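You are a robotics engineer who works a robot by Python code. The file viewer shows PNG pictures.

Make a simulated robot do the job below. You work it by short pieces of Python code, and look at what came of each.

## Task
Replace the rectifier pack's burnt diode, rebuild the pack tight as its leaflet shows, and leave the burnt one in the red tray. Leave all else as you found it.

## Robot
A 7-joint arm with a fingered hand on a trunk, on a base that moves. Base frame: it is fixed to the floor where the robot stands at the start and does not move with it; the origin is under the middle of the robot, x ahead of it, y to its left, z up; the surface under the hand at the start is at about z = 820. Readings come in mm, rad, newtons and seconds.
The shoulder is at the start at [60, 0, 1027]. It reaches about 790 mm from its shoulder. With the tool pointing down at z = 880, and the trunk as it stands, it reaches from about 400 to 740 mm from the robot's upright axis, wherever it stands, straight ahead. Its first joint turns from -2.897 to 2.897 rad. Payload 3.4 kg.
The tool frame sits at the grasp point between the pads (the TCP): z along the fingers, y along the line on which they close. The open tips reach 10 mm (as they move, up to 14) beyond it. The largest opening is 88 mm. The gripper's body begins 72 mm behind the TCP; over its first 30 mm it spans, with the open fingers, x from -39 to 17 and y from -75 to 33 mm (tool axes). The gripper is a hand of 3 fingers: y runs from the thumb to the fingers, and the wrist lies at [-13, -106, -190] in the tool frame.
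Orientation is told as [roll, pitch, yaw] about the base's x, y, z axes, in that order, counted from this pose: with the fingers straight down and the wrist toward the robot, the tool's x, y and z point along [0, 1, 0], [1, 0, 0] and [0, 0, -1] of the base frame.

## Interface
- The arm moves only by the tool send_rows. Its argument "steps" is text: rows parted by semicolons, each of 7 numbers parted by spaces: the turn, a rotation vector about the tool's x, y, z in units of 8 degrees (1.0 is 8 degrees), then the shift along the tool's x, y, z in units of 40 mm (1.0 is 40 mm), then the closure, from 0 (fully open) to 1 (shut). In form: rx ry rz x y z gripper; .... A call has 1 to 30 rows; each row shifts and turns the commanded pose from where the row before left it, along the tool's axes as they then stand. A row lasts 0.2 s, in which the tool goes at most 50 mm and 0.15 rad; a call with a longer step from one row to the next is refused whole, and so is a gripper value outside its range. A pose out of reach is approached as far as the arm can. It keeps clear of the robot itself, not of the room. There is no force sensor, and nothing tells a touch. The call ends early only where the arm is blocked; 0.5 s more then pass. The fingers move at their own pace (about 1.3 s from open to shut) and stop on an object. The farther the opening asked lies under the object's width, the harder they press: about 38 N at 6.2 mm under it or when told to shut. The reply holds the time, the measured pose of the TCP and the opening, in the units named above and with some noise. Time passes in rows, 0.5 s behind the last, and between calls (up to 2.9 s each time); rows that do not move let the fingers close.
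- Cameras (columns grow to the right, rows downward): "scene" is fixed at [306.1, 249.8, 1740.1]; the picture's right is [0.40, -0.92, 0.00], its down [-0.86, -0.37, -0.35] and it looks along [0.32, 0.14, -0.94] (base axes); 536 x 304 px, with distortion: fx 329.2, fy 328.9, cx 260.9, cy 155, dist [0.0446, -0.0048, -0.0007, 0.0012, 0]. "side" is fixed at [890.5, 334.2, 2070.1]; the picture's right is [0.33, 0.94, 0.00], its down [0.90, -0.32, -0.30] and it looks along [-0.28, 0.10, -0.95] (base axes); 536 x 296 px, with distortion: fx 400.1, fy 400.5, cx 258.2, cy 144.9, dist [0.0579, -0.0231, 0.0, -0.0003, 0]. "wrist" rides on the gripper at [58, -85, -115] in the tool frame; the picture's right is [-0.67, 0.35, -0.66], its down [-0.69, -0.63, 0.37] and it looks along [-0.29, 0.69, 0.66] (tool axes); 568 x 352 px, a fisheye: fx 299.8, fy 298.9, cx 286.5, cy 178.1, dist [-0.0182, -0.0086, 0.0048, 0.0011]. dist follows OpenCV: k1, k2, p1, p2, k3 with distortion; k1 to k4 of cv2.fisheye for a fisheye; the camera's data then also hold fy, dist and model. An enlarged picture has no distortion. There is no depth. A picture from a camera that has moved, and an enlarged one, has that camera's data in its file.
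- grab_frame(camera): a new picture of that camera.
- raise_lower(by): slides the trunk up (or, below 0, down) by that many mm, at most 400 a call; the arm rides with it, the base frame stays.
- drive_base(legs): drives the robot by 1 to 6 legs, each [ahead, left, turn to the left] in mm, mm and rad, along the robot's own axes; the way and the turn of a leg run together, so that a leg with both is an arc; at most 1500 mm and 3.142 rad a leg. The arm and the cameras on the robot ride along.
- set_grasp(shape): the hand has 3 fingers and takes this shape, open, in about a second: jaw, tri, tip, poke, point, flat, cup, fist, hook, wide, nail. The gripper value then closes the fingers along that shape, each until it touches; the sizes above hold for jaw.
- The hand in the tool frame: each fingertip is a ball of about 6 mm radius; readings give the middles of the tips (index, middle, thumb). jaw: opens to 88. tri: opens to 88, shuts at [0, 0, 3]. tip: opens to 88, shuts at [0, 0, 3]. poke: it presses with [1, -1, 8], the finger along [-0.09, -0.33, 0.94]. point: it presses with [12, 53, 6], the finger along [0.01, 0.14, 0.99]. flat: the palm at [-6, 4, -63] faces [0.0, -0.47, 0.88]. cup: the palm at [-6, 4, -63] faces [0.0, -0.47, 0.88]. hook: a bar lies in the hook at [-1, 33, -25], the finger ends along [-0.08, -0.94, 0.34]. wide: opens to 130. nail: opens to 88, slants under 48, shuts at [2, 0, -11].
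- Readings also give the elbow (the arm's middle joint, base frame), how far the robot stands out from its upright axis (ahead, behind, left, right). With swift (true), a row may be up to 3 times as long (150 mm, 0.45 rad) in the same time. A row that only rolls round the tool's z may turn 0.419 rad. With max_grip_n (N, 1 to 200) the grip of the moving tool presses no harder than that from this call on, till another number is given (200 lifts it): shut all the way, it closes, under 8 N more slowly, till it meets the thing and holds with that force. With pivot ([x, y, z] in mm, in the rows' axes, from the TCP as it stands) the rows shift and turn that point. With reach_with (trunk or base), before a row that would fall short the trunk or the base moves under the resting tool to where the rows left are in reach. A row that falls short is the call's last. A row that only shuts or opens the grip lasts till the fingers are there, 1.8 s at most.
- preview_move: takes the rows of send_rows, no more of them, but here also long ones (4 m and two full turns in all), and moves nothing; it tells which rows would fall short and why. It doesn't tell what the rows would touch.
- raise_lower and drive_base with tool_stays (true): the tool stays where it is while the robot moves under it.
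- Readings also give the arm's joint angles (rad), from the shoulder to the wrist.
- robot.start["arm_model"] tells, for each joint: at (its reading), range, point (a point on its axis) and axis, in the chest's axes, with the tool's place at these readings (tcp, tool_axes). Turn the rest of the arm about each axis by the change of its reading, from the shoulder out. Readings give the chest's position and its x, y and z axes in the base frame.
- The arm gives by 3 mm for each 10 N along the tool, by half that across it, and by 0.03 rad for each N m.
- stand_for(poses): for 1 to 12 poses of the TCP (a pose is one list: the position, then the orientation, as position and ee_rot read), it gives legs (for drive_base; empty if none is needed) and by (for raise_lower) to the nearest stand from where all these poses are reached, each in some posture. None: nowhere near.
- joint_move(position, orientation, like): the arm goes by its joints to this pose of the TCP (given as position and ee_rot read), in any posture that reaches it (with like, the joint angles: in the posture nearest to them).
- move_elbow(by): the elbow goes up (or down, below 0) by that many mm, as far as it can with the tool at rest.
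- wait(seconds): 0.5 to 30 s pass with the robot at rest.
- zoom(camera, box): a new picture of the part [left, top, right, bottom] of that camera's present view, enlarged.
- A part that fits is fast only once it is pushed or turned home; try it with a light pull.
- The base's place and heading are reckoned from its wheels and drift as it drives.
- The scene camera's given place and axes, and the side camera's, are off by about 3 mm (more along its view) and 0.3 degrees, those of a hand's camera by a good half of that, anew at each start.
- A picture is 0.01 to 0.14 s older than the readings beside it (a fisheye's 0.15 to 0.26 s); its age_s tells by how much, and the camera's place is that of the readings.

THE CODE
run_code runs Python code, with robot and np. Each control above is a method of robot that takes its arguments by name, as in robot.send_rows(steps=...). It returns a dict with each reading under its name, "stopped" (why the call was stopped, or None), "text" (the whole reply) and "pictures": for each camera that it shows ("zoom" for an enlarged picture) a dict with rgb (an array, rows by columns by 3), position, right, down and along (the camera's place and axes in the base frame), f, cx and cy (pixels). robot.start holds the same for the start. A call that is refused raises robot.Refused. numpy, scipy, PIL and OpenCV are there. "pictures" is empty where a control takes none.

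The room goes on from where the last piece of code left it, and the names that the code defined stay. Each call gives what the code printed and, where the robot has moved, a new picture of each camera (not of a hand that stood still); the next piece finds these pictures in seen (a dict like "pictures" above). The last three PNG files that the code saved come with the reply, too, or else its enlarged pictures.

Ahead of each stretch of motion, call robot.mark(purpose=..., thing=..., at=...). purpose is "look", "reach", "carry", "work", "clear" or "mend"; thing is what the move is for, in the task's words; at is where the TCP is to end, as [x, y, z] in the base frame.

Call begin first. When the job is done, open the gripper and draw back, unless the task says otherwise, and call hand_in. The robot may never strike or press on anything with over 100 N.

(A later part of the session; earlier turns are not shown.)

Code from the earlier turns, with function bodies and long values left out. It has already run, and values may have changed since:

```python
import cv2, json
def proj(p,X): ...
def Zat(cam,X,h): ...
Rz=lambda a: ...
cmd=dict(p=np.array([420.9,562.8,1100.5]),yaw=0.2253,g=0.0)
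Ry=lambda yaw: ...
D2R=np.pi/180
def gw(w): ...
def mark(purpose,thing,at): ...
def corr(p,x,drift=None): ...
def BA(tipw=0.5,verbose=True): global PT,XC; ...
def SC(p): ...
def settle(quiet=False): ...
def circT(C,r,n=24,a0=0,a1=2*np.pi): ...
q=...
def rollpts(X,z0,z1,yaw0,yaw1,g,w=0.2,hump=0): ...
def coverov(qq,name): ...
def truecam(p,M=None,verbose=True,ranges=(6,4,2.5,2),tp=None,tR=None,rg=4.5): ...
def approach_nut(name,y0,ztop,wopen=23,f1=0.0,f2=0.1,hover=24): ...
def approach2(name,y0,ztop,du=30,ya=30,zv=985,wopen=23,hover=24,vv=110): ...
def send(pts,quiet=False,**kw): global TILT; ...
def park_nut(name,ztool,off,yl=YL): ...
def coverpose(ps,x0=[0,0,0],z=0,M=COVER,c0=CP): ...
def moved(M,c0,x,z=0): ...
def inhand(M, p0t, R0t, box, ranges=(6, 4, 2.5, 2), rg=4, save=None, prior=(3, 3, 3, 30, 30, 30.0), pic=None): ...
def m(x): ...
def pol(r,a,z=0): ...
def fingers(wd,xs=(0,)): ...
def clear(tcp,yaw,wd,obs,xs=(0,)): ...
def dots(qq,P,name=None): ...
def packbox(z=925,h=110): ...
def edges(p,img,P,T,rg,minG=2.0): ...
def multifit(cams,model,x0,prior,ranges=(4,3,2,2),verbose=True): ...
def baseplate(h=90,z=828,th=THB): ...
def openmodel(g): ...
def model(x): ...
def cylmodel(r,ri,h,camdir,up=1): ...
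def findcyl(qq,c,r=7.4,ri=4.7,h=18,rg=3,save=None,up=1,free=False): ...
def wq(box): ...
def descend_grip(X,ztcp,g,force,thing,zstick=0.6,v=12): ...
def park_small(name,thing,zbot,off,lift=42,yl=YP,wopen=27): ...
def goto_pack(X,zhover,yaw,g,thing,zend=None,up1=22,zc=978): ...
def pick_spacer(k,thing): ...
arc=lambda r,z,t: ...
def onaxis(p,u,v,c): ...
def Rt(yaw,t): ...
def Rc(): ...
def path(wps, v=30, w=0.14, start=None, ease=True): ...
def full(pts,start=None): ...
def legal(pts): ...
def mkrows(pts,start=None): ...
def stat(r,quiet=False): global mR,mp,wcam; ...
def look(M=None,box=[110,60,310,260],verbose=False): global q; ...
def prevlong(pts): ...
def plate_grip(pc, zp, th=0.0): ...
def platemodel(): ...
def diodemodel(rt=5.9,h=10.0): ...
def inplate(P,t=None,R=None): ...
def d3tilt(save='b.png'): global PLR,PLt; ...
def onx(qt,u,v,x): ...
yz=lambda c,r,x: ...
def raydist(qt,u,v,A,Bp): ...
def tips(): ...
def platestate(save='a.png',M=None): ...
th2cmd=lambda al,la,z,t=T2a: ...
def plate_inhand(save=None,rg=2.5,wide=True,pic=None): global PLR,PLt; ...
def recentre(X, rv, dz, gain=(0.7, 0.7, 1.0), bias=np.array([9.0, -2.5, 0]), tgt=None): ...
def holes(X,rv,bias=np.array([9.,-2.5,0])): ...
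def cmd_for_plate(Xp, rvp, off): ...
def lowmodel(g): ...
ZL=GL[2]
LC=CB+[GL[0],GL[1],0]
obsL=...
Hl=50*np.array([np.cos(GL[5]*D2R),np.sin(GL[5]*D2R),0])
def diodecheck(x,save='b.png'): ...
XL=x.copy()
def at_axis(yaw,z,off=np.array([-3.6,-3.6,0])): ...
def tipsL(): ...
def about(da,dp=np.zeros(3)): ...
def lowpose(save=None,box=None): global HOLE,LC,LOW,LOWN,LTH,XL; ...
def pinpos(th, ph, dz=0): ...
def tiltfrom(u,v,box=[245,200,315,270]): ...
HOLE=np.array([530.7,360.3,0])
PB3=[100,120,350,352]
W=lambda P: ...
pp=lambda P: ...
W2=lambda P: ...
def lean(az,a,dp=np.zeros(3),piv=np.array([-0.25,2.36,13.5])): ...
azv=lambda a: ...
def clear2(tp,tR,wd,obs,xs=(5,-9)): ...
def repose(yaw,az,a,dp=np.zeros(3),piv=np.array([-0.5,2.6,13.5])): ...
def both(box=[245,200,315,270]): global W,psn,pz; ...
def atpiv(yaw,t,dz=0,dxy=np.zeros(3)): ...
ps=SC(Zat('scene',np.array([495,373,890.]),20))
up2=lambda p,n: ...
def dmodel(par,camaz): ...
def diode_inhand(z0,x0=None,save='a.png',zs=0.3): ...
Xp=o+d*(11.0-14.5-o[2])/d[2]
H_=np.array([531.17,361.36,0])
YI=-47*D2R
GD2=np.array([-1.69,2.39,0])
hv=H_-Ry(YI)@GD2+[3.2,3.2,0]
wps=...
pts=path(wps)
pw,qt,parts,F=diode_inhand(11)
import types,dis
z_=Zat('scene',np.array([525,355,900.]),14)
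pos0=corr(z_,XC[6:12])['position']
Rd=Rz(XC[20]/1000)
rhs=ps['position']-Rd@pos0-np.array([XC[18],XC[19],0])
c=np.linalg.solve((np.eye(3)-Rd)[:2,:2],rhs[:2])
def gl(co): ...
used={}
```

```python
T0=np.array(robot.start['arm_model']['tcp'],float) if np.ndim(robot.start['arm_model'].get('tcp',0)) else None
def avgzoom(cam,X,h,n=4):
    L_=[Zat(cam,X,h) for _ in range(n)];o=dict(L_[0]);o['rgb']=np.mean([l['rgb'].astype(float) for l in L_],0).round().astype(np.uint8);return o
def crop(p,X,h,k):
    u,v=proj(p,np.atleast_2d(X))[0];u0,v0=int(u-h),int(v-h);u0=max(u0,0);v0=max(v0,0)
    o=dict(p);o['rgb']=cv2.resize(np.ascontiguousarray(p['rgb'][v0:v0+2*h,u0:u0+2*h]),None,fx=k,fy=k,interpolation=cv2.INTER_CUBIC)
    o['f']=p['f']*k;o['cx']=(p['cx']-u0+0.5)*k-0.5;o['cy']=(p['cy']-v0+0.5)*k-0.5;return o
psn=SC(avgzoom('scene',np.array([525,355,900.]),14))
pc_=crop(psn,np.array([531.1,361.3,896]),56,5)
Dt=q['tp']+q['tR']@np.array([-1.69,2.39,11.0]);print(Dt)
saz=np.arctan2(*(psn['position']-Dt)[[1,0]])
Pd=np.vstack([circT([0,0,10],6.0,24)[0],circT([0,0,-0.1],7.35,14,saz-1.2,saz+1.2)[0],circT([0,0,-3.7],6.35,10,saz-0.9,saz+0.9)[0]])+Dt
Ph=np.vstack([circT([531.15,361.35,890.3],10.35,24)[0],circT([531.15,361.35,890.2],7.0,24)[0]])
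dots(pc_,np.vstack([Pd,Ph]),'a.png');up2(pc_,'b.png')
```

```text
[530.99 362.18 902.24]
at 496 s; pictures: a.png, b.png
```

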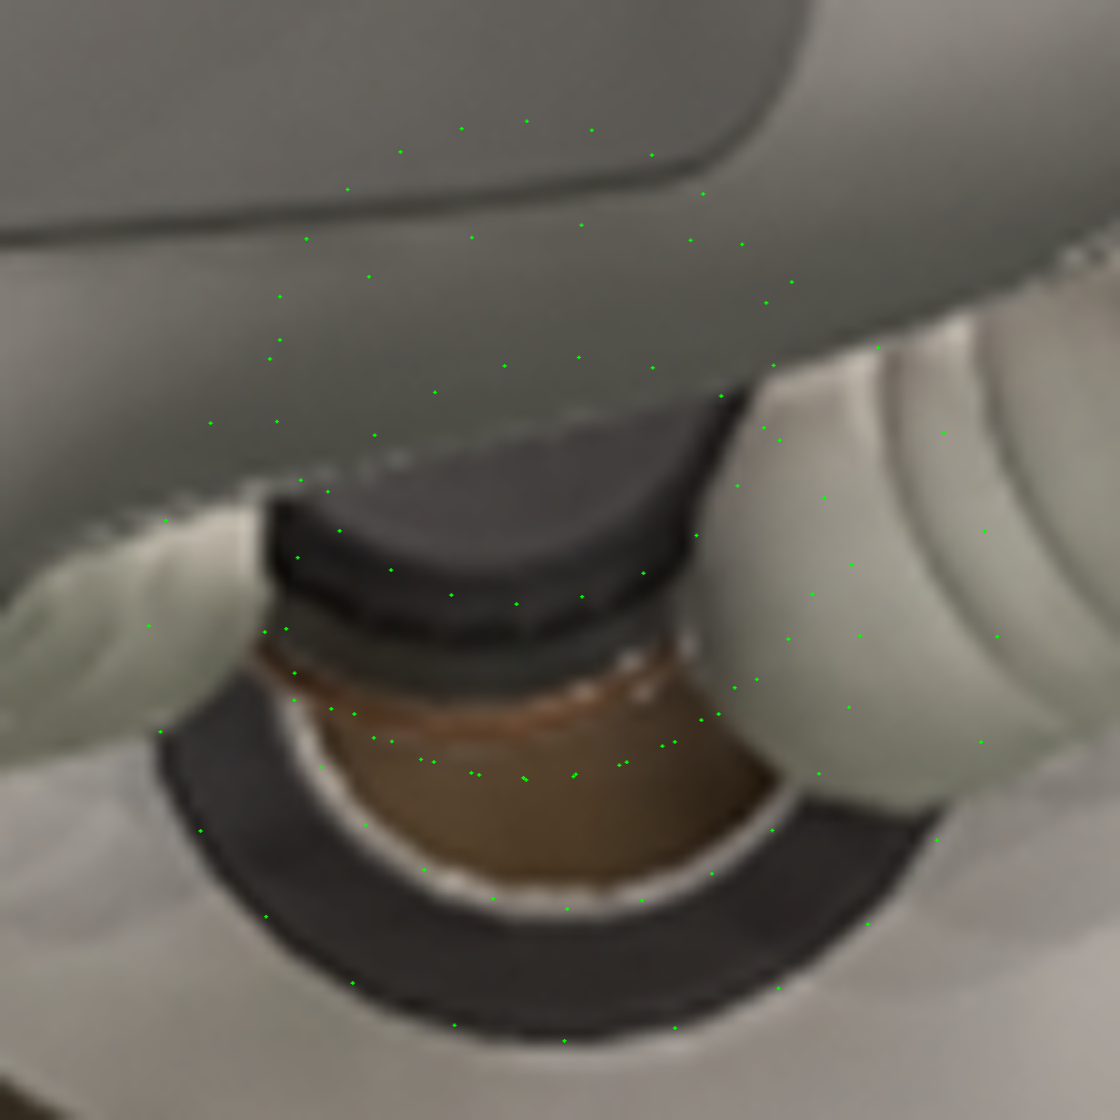

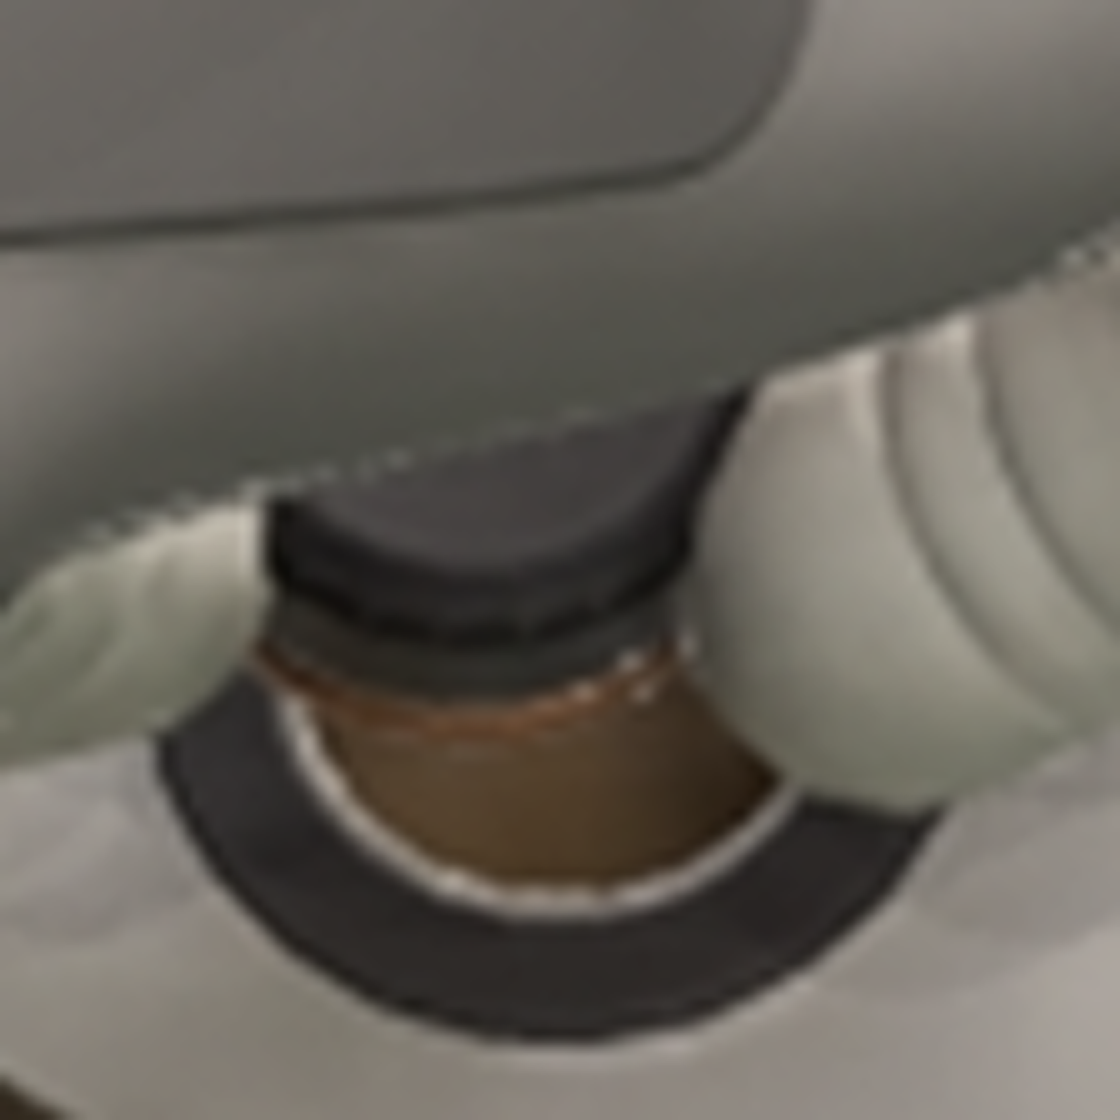

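```python
Sb=np.array([531.23,363.95,898.55])   # shank bottom now (scene frame)
PIVS=q['tR'].T@(Sb-q['tp']-[0,0.4,0]);print(PIVS)
p1,y1,t1=repose(-44.5,92,0.075,np.array([-0.23,-2.45,-5.0]),piv=PIVS)
print(p1,t1,clear2(p1+q['tp']-cmd['p'],Rt(y1,t1),10,obsL),clear2(p1+q['tp']-cmd['p']-[0,0,7],Rt(y1,t1),20,obsL))
mark('carry','spare diode',p1-[0,0,7])
send(path([(p1,y1,None,None,t1)],v=2.0,w=0.03),max_grip_n=10);settle()
x=lowpose(box=PB3)
def sceneview(Dt,tilt=np.zeros(2),name='a.png'):
    global psn,pc_
    psn=SC(avgzoom('scene',np.array([525,355,900.]),14));pc_=crop(psn,np.array([531.1,361.3,897]),56,5)
    Pd=np.vstack([circT([0,0,14.5],0.75,8)[0],circT([0,0,10],5.8,24)[0],circT([0,0,-0.1],7.35,14,saz-1.2,saz+1.2)[0]]);Pd[:,:2]+=Pd[:,2:]*tilt
    Ph=np.vstack([circT([531.0,361.5,890.3],10.35,24)[0]])
    dots(pc_,np.vstack([Pd+Dt,Ph]),name)
zf=(q['tp']+q['tR']@np.array([-1.69,2.39,11.0]))[2];print(zf)
sceneview(np.array([531.0,361.5,zf]))
pz=wq([236,202,306,272]);dots(pz,np.vstack([p[0] for p in parts])*[1,1,1]*[0,0,1]+np.array([531.0,361.5,zf]),'b.png')
```

```text
[-0.58  1.55 14.69]
[533.64 366.08 906.34] [-0.05 -0.05] {'bearing': 2.2, 'studM': 6.0, 'whiteM': 5.3, 'd4': 13.6} {'bearing': 0.3, 'studM': 8.0, 'whiteM': 3.1, 'd4': 13.5}
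t 497.4 cmd [533.64 366.08 906.34] -44.5 [-3.1 -3. ] err [-3.77 -3.57  2.65] mrad [-1.5 -5.  -4.7] w 10.1 [[4.6, 9.9, 3.1], [-9.0, 9.1, 2.6], [0.4, -11.0, 2.2]] q [ 0.49  0.39  0.78  1.98 -1.18  1.06  1.94] trunk 90.0
t 497.9 cmd [533.64 366.08 906.34] -44.5 [-3.1 -3. ] err [-3.75 -3.65  2.62] mrad [-1.4 -4.7 -5.1] w 10.1 [[4.6, 9.9, 3.1], [-9.0, 9.1, 2.6], [0.4, -11.0, 2.2]] q [ 0.49  0.39  0.78  1.98 -1.18  1.06  1.94] trunk 90.0
true-cmd [-4.65 -2.2   1.96] mrad [-4.1 -1.7 -7.2] n 91
plate [-0.33  0.33 -0.23 -1.73 -6.96 -2.59] 134
hole [531.24 360.82 890.17] in tool [ 0.4   2.67 18.33]
897.5691509201695
at 498 s; pictures: scene, wrist, side, a.png, b.png
```

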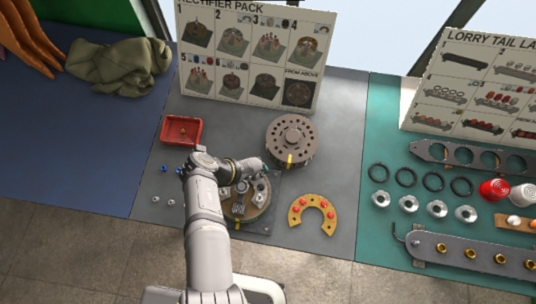

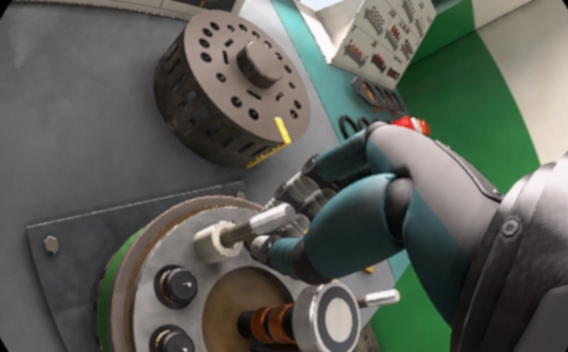

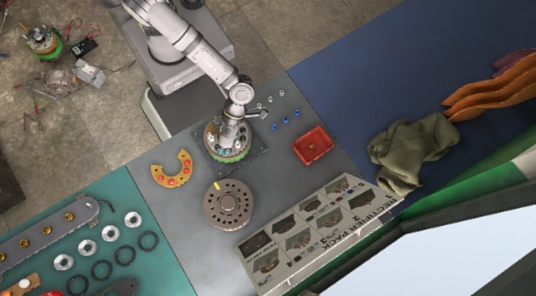

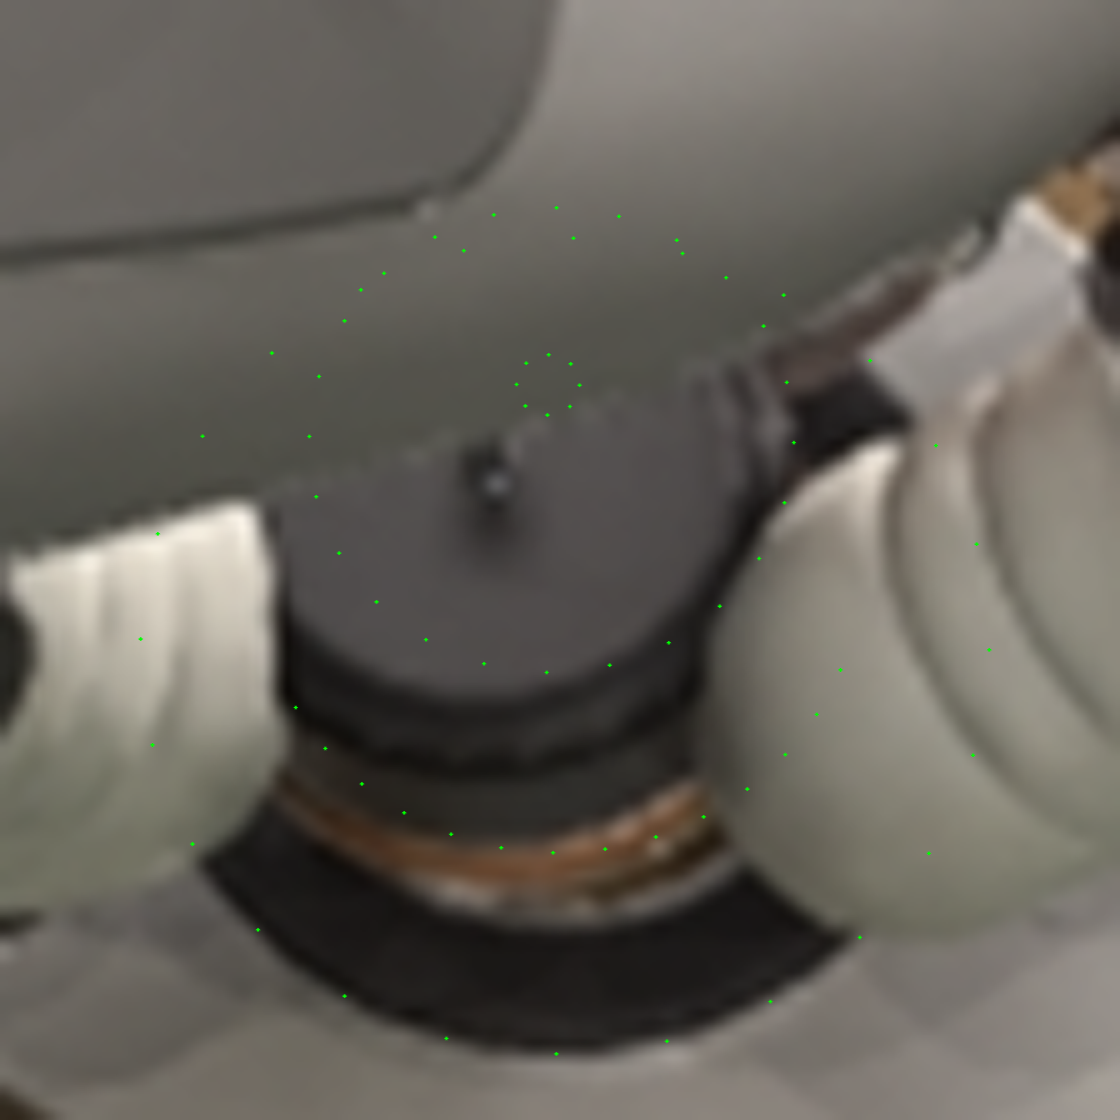

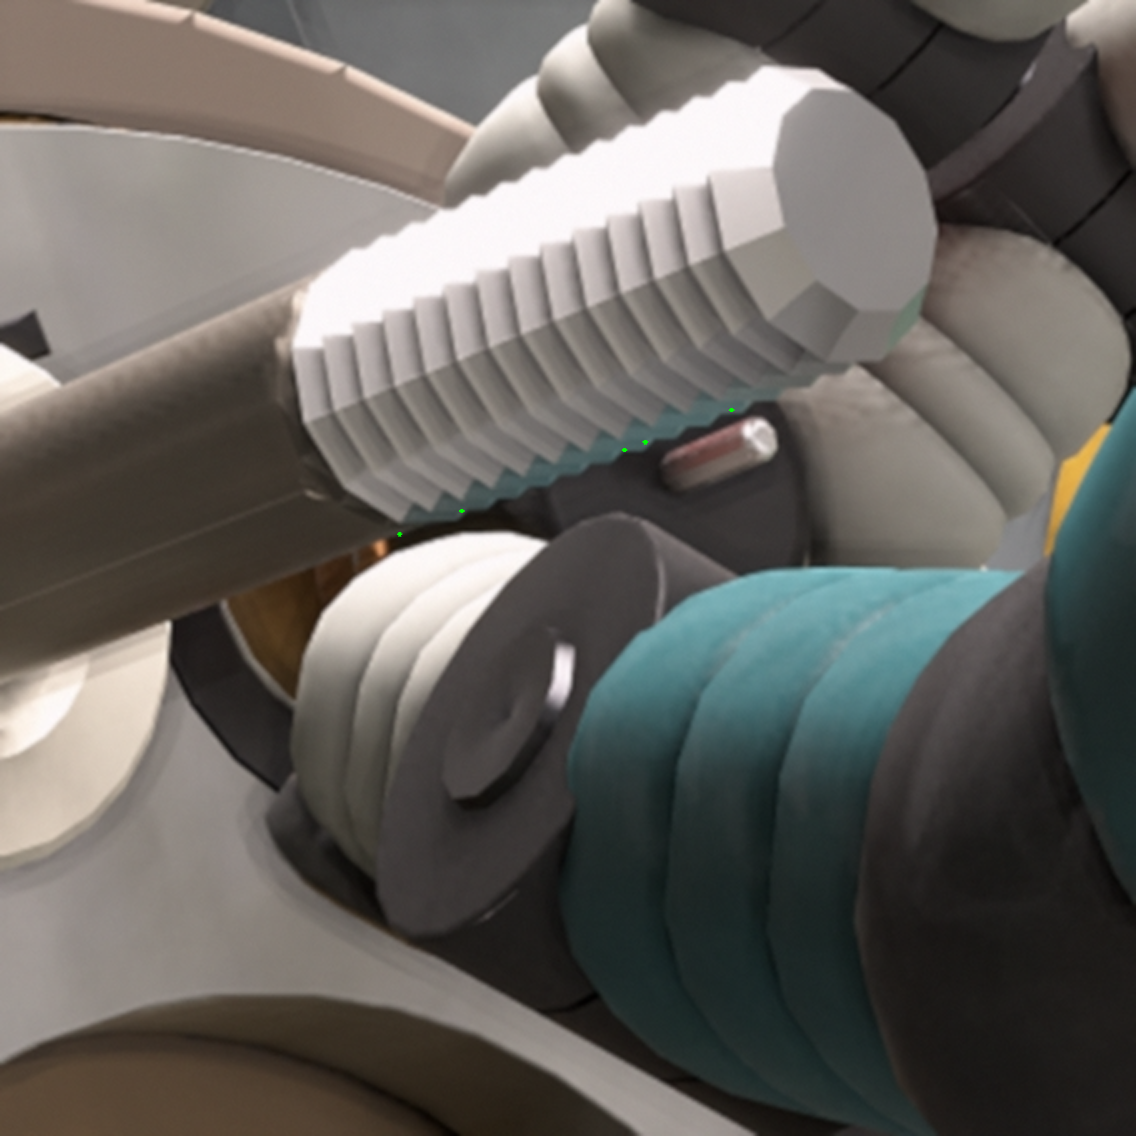

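```python
p1=cmd['p']+[1.5,-0.35,-3.0]
mark('carry','spare diode',p1-[0,0,5])
send(path([(p1+[0,0,1.2],None,None),(p1,None,None)],v=1.2),max_grip_n=12);settle()
x=lowpose(box=PB3)
zf=(q['tp']+q['tR']@np.array([-1.69,2.39,9.5]))[2];print(zf)
sceneview(np.array([531.0,361.5,zf]))
pz=wq([236,202,306,272]);Hw=HOLE+[0,0,zf];dots(pz,np.vstack([circT([0,0,14.5],0.75,8)[0],circT([0,0,10],0.75,8)[0],circT([0,0,ZL+0.3-zf],10.35,24)[0]])+Hw,'b.png')
```

```text
t 499.4 cmd [535.14 365.73 903.34] -44.5 [-3.1 -3. ] err [-3.48 -3.53  0.87] mrad [-1.  -4.1 -3.8] w 9.7 [[4.6, 9.9, 3.1], [-9.0, 9.1, 2.6], [0.0, -9.9, 2.3]] q [ 0.49  0.4   0.77  1.98 -1.2   1.05  1.95] trunk 90.0
t 499.9 cmd [535.14 365.73 903.34] -44.5 [-3.1 -3. ] err [-3.5  -3.53  0.77] mrad [-1.  -3.9 -3.8] w 9.7 [[4.6, 9.9, 3.1], [-9.0, 9.1, 2.6], [0.0, -9.9, 2.3]] q [ 0.49  0.4   0.77  1.98 -1.2   1.05  1.95] trunk 90.0
true-cmd [-3.92 -2.91  1.45] mrad [-1.9  0.2 -7.1] n 78
plate [-0.13  0.03  0.13  0.2  -0.19 -9.36] 132
hole [531.34 360.19 890.18] in tool [-0.99  1.12 14.77]
895.5420897178049
at 500 s; pictures: scene, wrist, side, a.png, b.png
```

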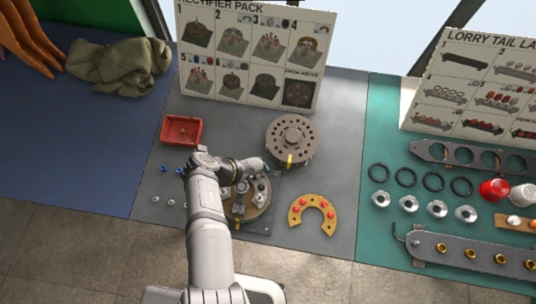

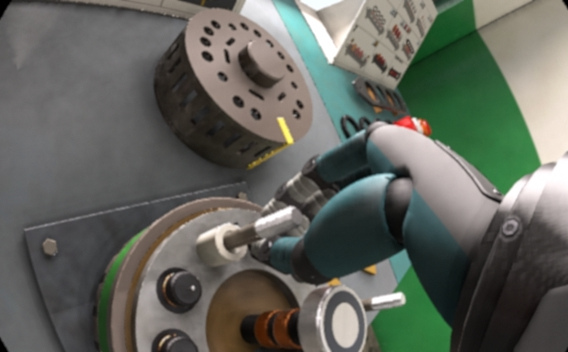

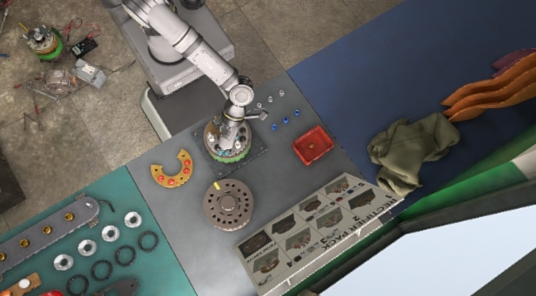

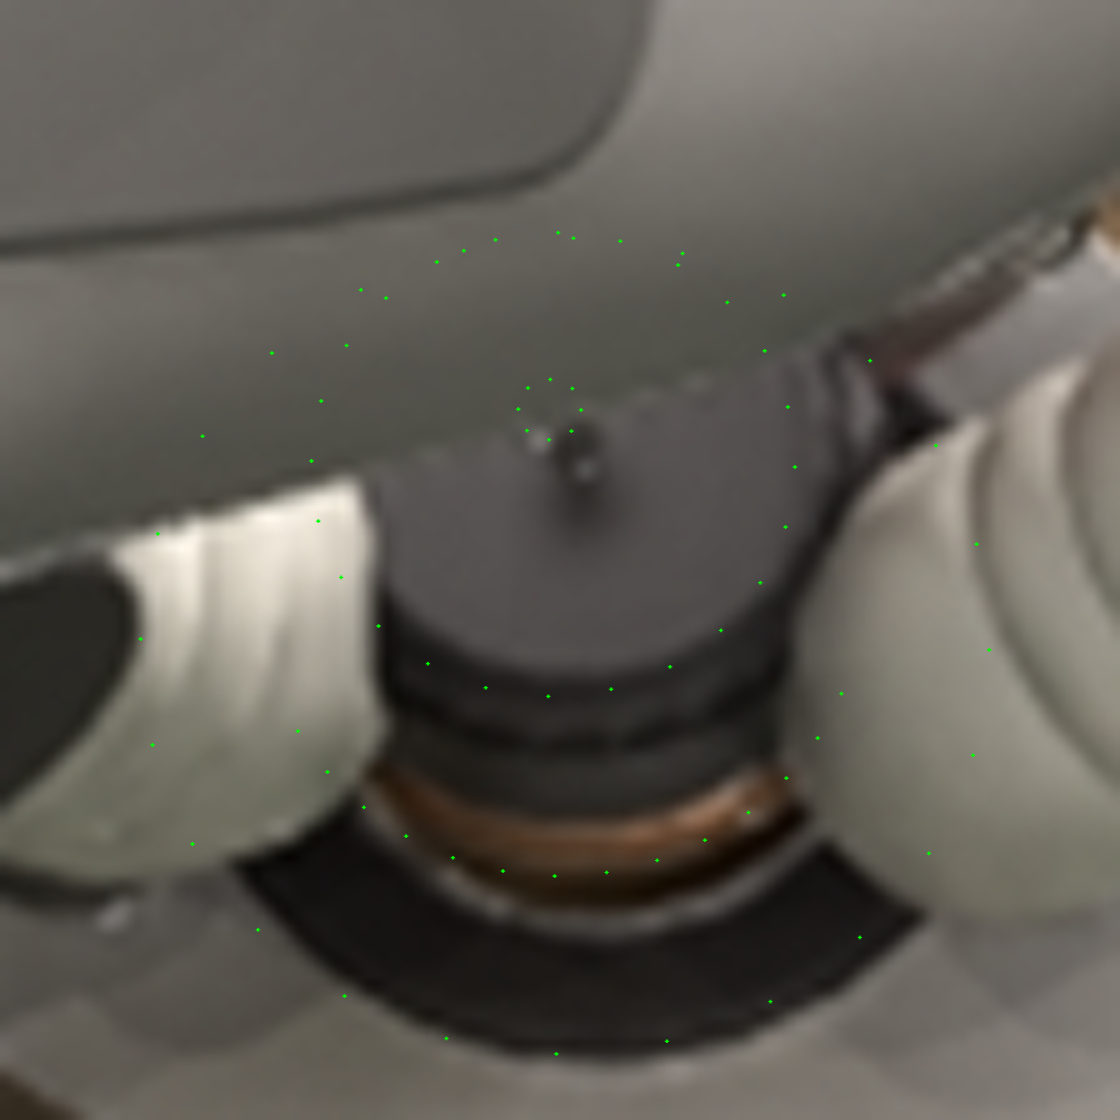

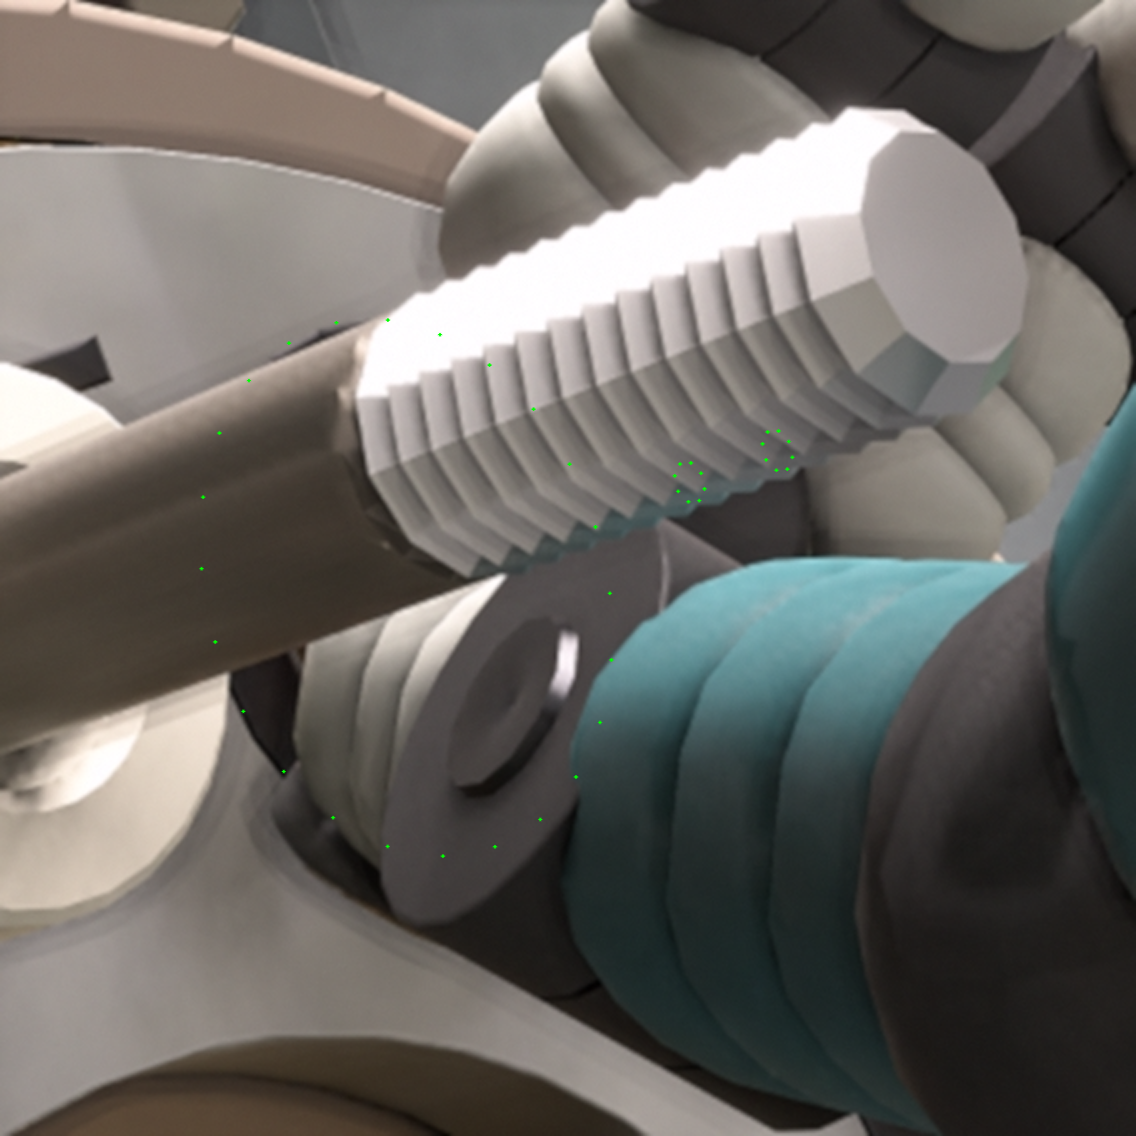

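```python
p1=cmd['p']+[-0.2,0.3,-6.5]
mark('work','spare diode',p1)
send(path([(p1,None,None)],v=1.3),max_grip_n=16);settle()
x=lowpose(box=PB3)
both();diodecheck(x,'b.png')
```

```text
t 501.4 cmd [534.94 366.03 896.84] -44.5 [-3.1 -3. ] err [-2.17 -2.97  6.27] mrad [-1.5 -6.6 -3.4] w 8.8 [[4.6, 9.9, 3.1], [-9.0, 9.1, 2.6], [0.0, -9.9, 2.3]] q [ 0.48  0.41  0.76  1.98 -1.21  1.05  1.96] trunk 90.0
t 501.9 cmd [534.94 366.03 896.84] -44.5 [-3.1 -3. ] err [-2.15 -2.97  6.19] mrad [-1.6 -6.7 -3.3] w 8.8 [[4.6, 9.9, 3.1], [-9.0, 9.1, 2.6], [0.0, -9.9, 2.3]] q [ 0.48  0.41  0.76  1.98 -1.21  1.05  1.96] trunk 90.0
true-cmd [-3.74 -2.53  5.27] mrad [ 1.2 -0.7 -7.3] n 70
plate [-0.16  0.27 -0.06  1.54 -6.56 -7.63] 128
hole [531.34 360.52 890.27] in tool [-1.41  1.55 12.03]
scene top [476.8 223.5] dx [ 3.4 -7.3] dy [-7.6 -3.2] dz [-0.2 -2.4] d4 [624.9 460.1]
wrist top [599.1 503.1] dx [ -5.9 -27.3] dy [-19.1   1.6] dz [19.5 -6.9] d4 [1188.4  950.9]
L hole-stud [0.2 0.5] rise -0.2 | M hole-stud [ 0.  -0.1] rise 0.3 | R hole-stud [-0.5  0.3] rise -0.2 |
at 502 s; pictures: scene, wrist, side, a.png, b.png
```

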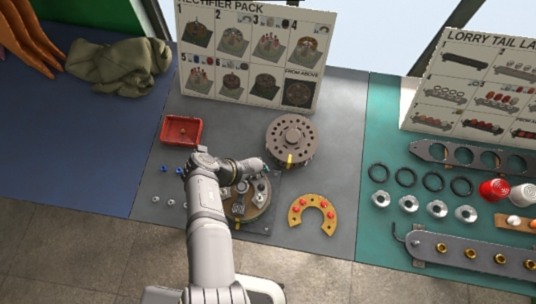

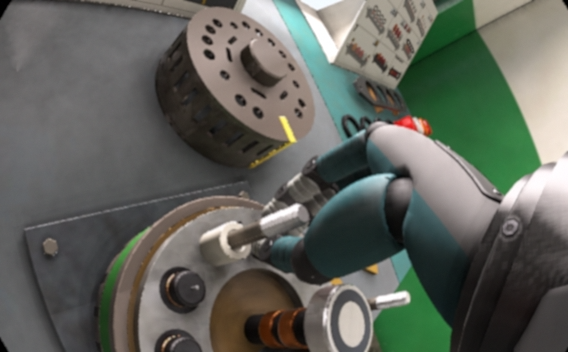

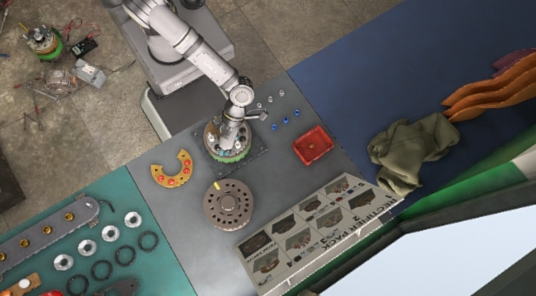

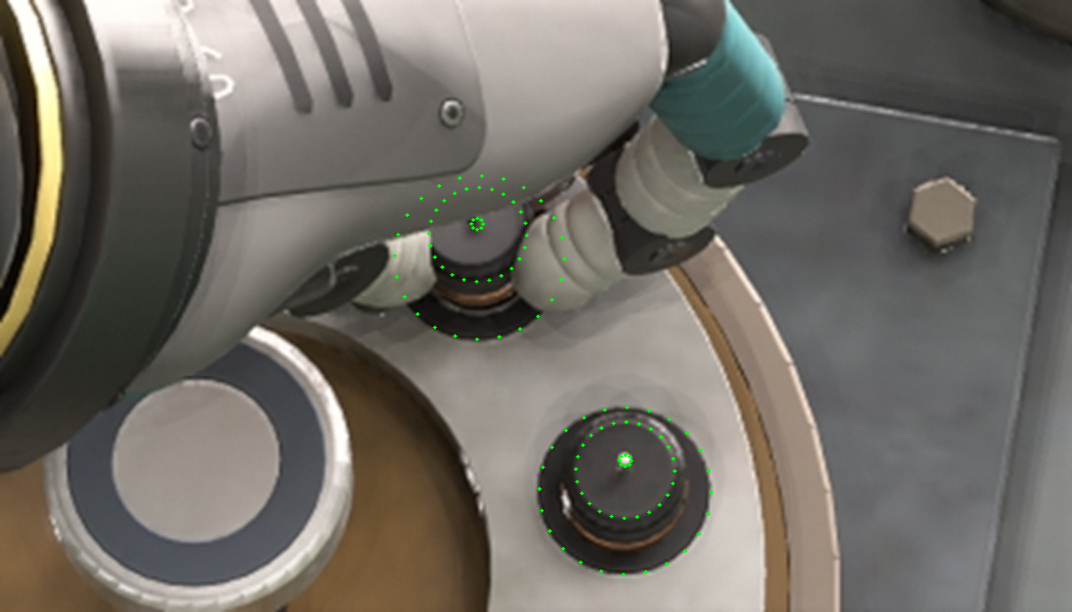

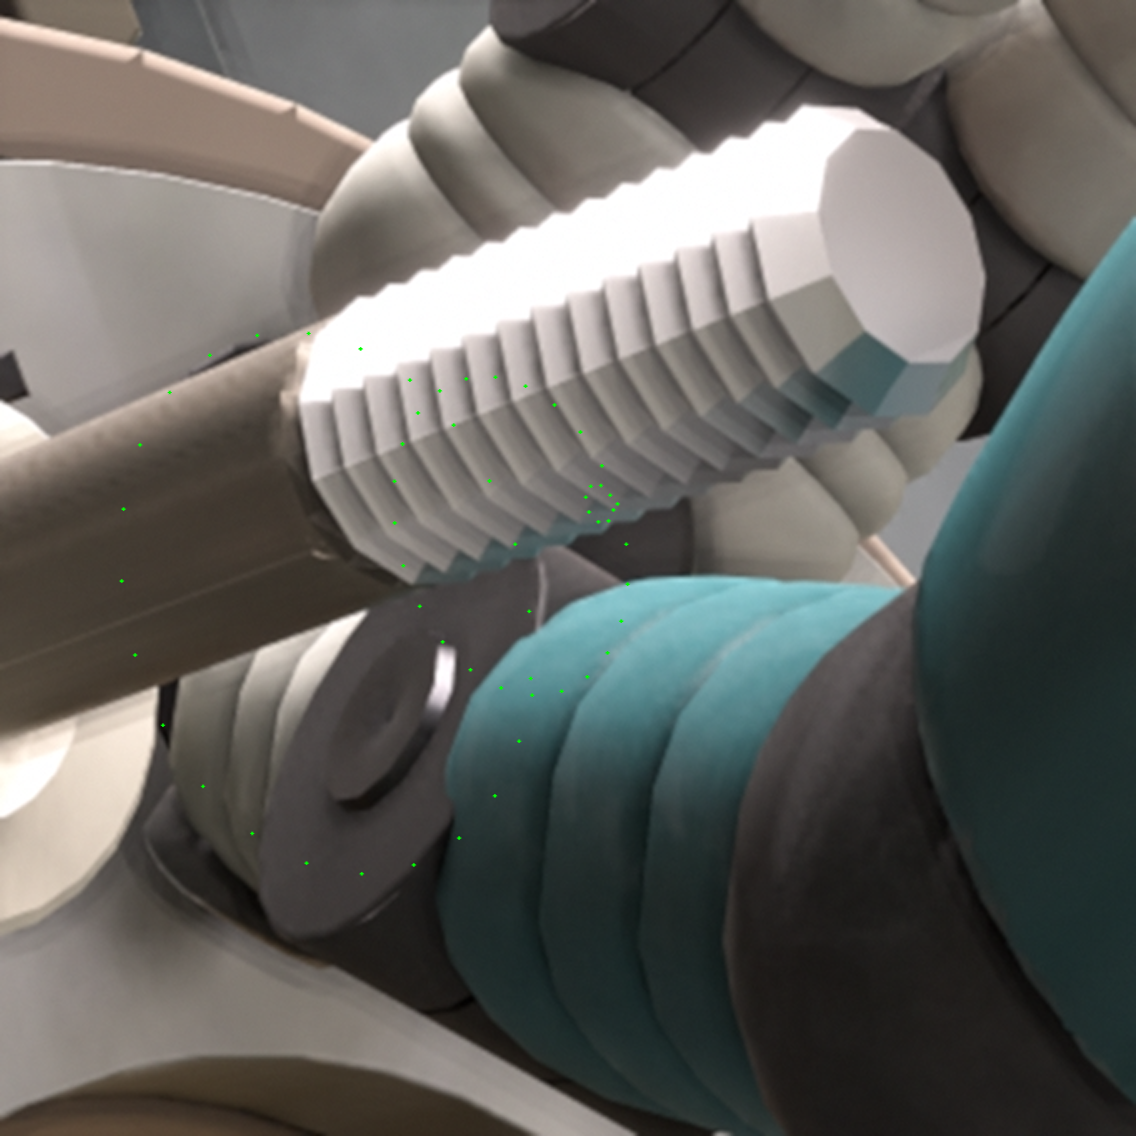

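```python
p0=cmd['p'].copy();y0=cmd['yaw']
mark('work','spare diode',[p0[0],p0[1],893])
z=lambda h,dx=0,dy=0:np.array([p0[0]+dx,p0[1]+dy,h])
send([(z(899),y0,gw(3)),(z(900.5),y0,gw(3)),(z(900.5),y0,gw(17)),(z(903,0.1,0.1),y0,gw(17)),(z(906,0.2,0.3),y0,gw(17)),(z(906,0.2,0.3),y0,gw(3))],max_grip_n=18)
x=lowpose(box=PB3)
both();diodecheck(x,'b.png')
```

```text
t 505.2 cmd [535.14 366.33 906.  ] -44.5 [-3.1 -3. ] err [-2.35 -2.24  2.35] mrad [-2.8 -5.8 -5.1] w 7.7 [[6.3, 5.0, 2.6], [-9.3, 9.7, 1.2], [0.6, -4.6, 0.0]] q [ 0.48  0.39  0.77  1.97 -1.18  1.06  1.94] trunk 90.0
true-cmd [-3.03 -2.45  3.22] mrad [-5.3 -4.  -7.8] n 89
plate [ -0.33  -0.51  -0.02  -3.06  -4.6  -16.47] 142
hole [531.05 359.32 890.28] in tool [-2.97  1.31 19.24]
scene top [484.5 229. ] dx [ 3.5 -7.3] dy [-7.6 -3.3] dz [-0.2 -2.4] d4 [630.6 466.7]
wrist top [499.8 580.1] dx [ -5.5 -26.6] dy [-18.9   1.7] dz [18.5 -6.5] d4 [1080.3 1014.3]
L hole-stud [ 0.4 -0.1] rise -0.3 | M hole-stud [ 0.  -1.3] rise 0.1 | R hole-stud [-1.1 -0.5] rise 0.1 |
at 505 s; pictures: scene, wrist, side, a.png, b.png
```

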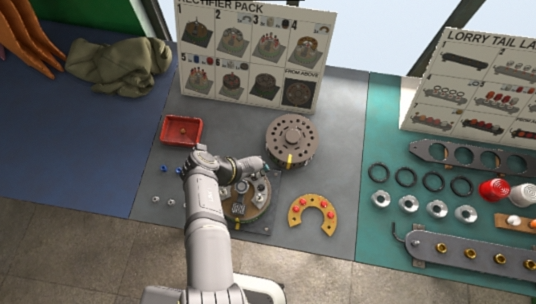

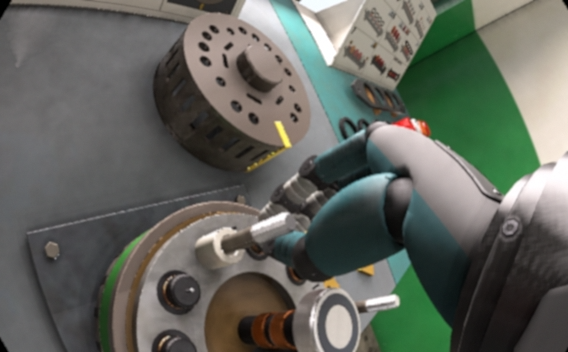

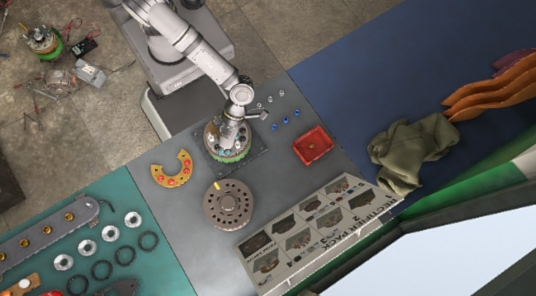

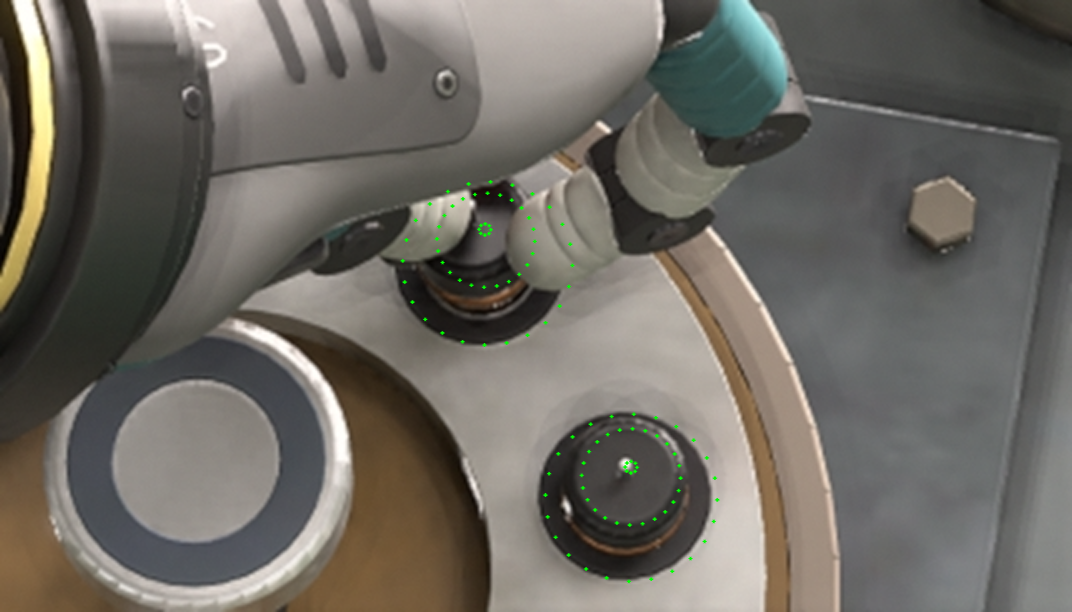

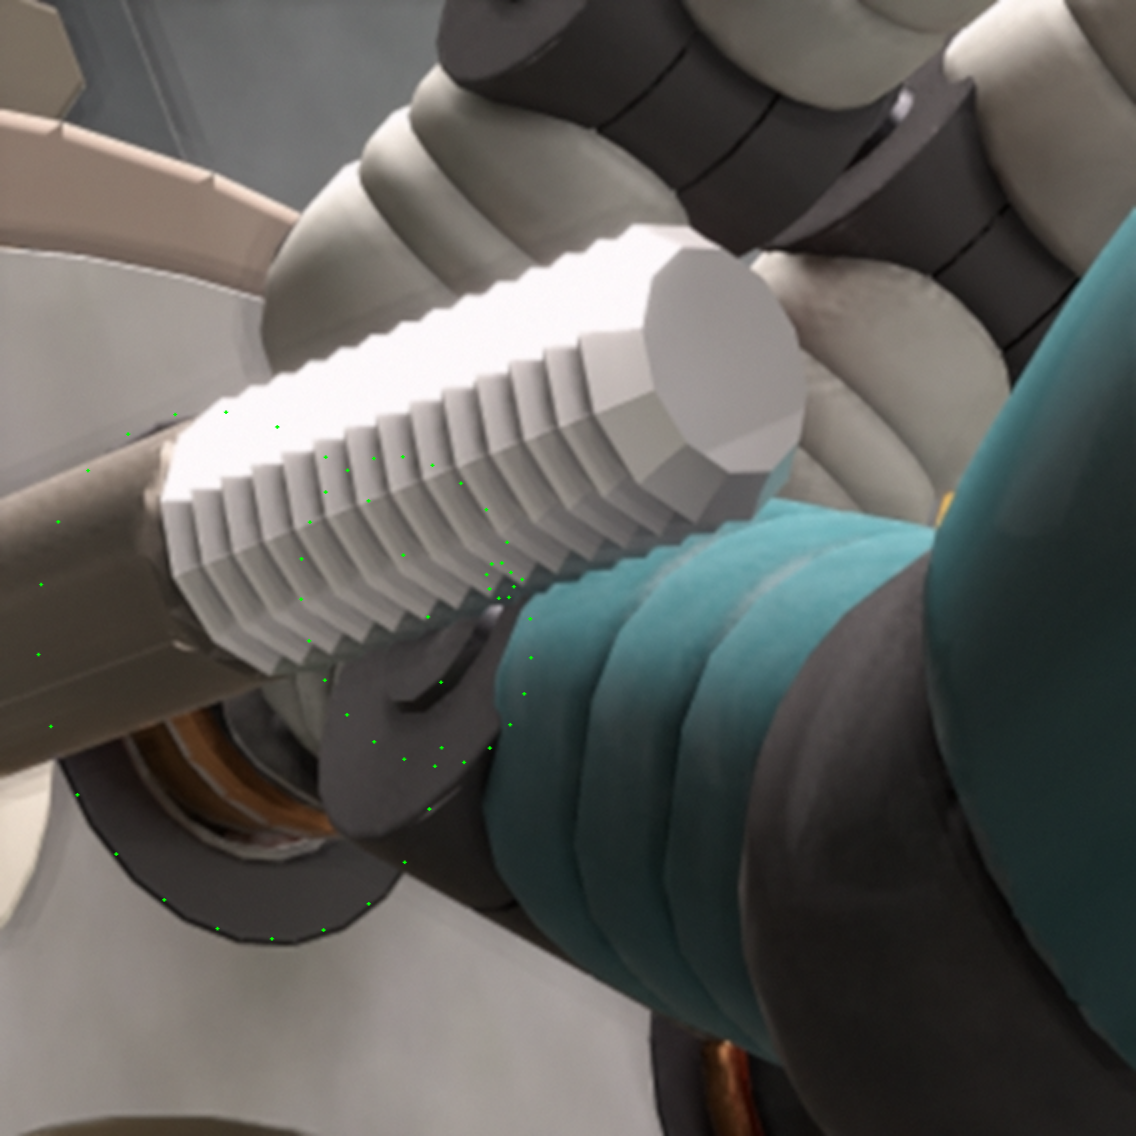

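```python
p1=cmd['p']+[-0.4,0,-9.5]
mark('work','spare diode',p1)
send(path([(p1,None,None)],v=1.5),max_grip_n=18);settle()
x=lowpose(box=PB3)
both();diodecheck(x,'b.png')
```

```text
t 507.0 cmd [534.74 366.33 896.5 ] -44.5 [-3.1 -3. ] err [-2.35 -1.48  7.88] mrad [ -1.6 -13.3  -3.3] w 6.5 [[6.3, 5.0, 2.6], [-9.7, 7.9, 3.3], [0.8, -5.1, 0.0]] q [ 0.48  0.4   0.76  1.98 -1.2   1.05  1.96] trunk 90.0
t 507.5 cmd [534.74 366.33 896.5 ] -44.5 [-3.1 -3. ] err [-2.43 -1.46  7.86] mrad [ -1.4 -13.5  -3.4] w 6.5 [[6.3, 5.0, 2.6], [-9.9, 9.9, 2.2], [0.8, -5.1, 0.0]] q [ 0.48  0.4   0.76  1.98 -1.2   1.05  1.96] trunk 90.0
true-cmd [-2.91 -2.01  9.32] mrad [-2.1 -8.5 -7.1] n 77
plate [ -0.39  -0.1    0.13   0.33  -2.67 -15.14] 137
hole [531.01 359.79 890.3 ] in tool [-3.05  1.65 15.81]
scene top [481.2 227.7] dx [ 3.5 -7.3] dy [-7.6 -3.3] dz [-0.1 -2.4] d4 [627.6 465.3]
wrist top [563.2 550.1] dx [ -5.8 -26.8] dy [-18.8   1.6] dz [19.  -6.9] d4 [1147.3  991. ]
L hole-stud [0.3 0.3] rise 0.1 | M hole-stud [-0.1 -0.8] rise 0.3 | R hole-stud [-1.1 -0. ] rise 0.1 |
at 508 s; pictures: scene, wrist, side, a.png, b.png
```

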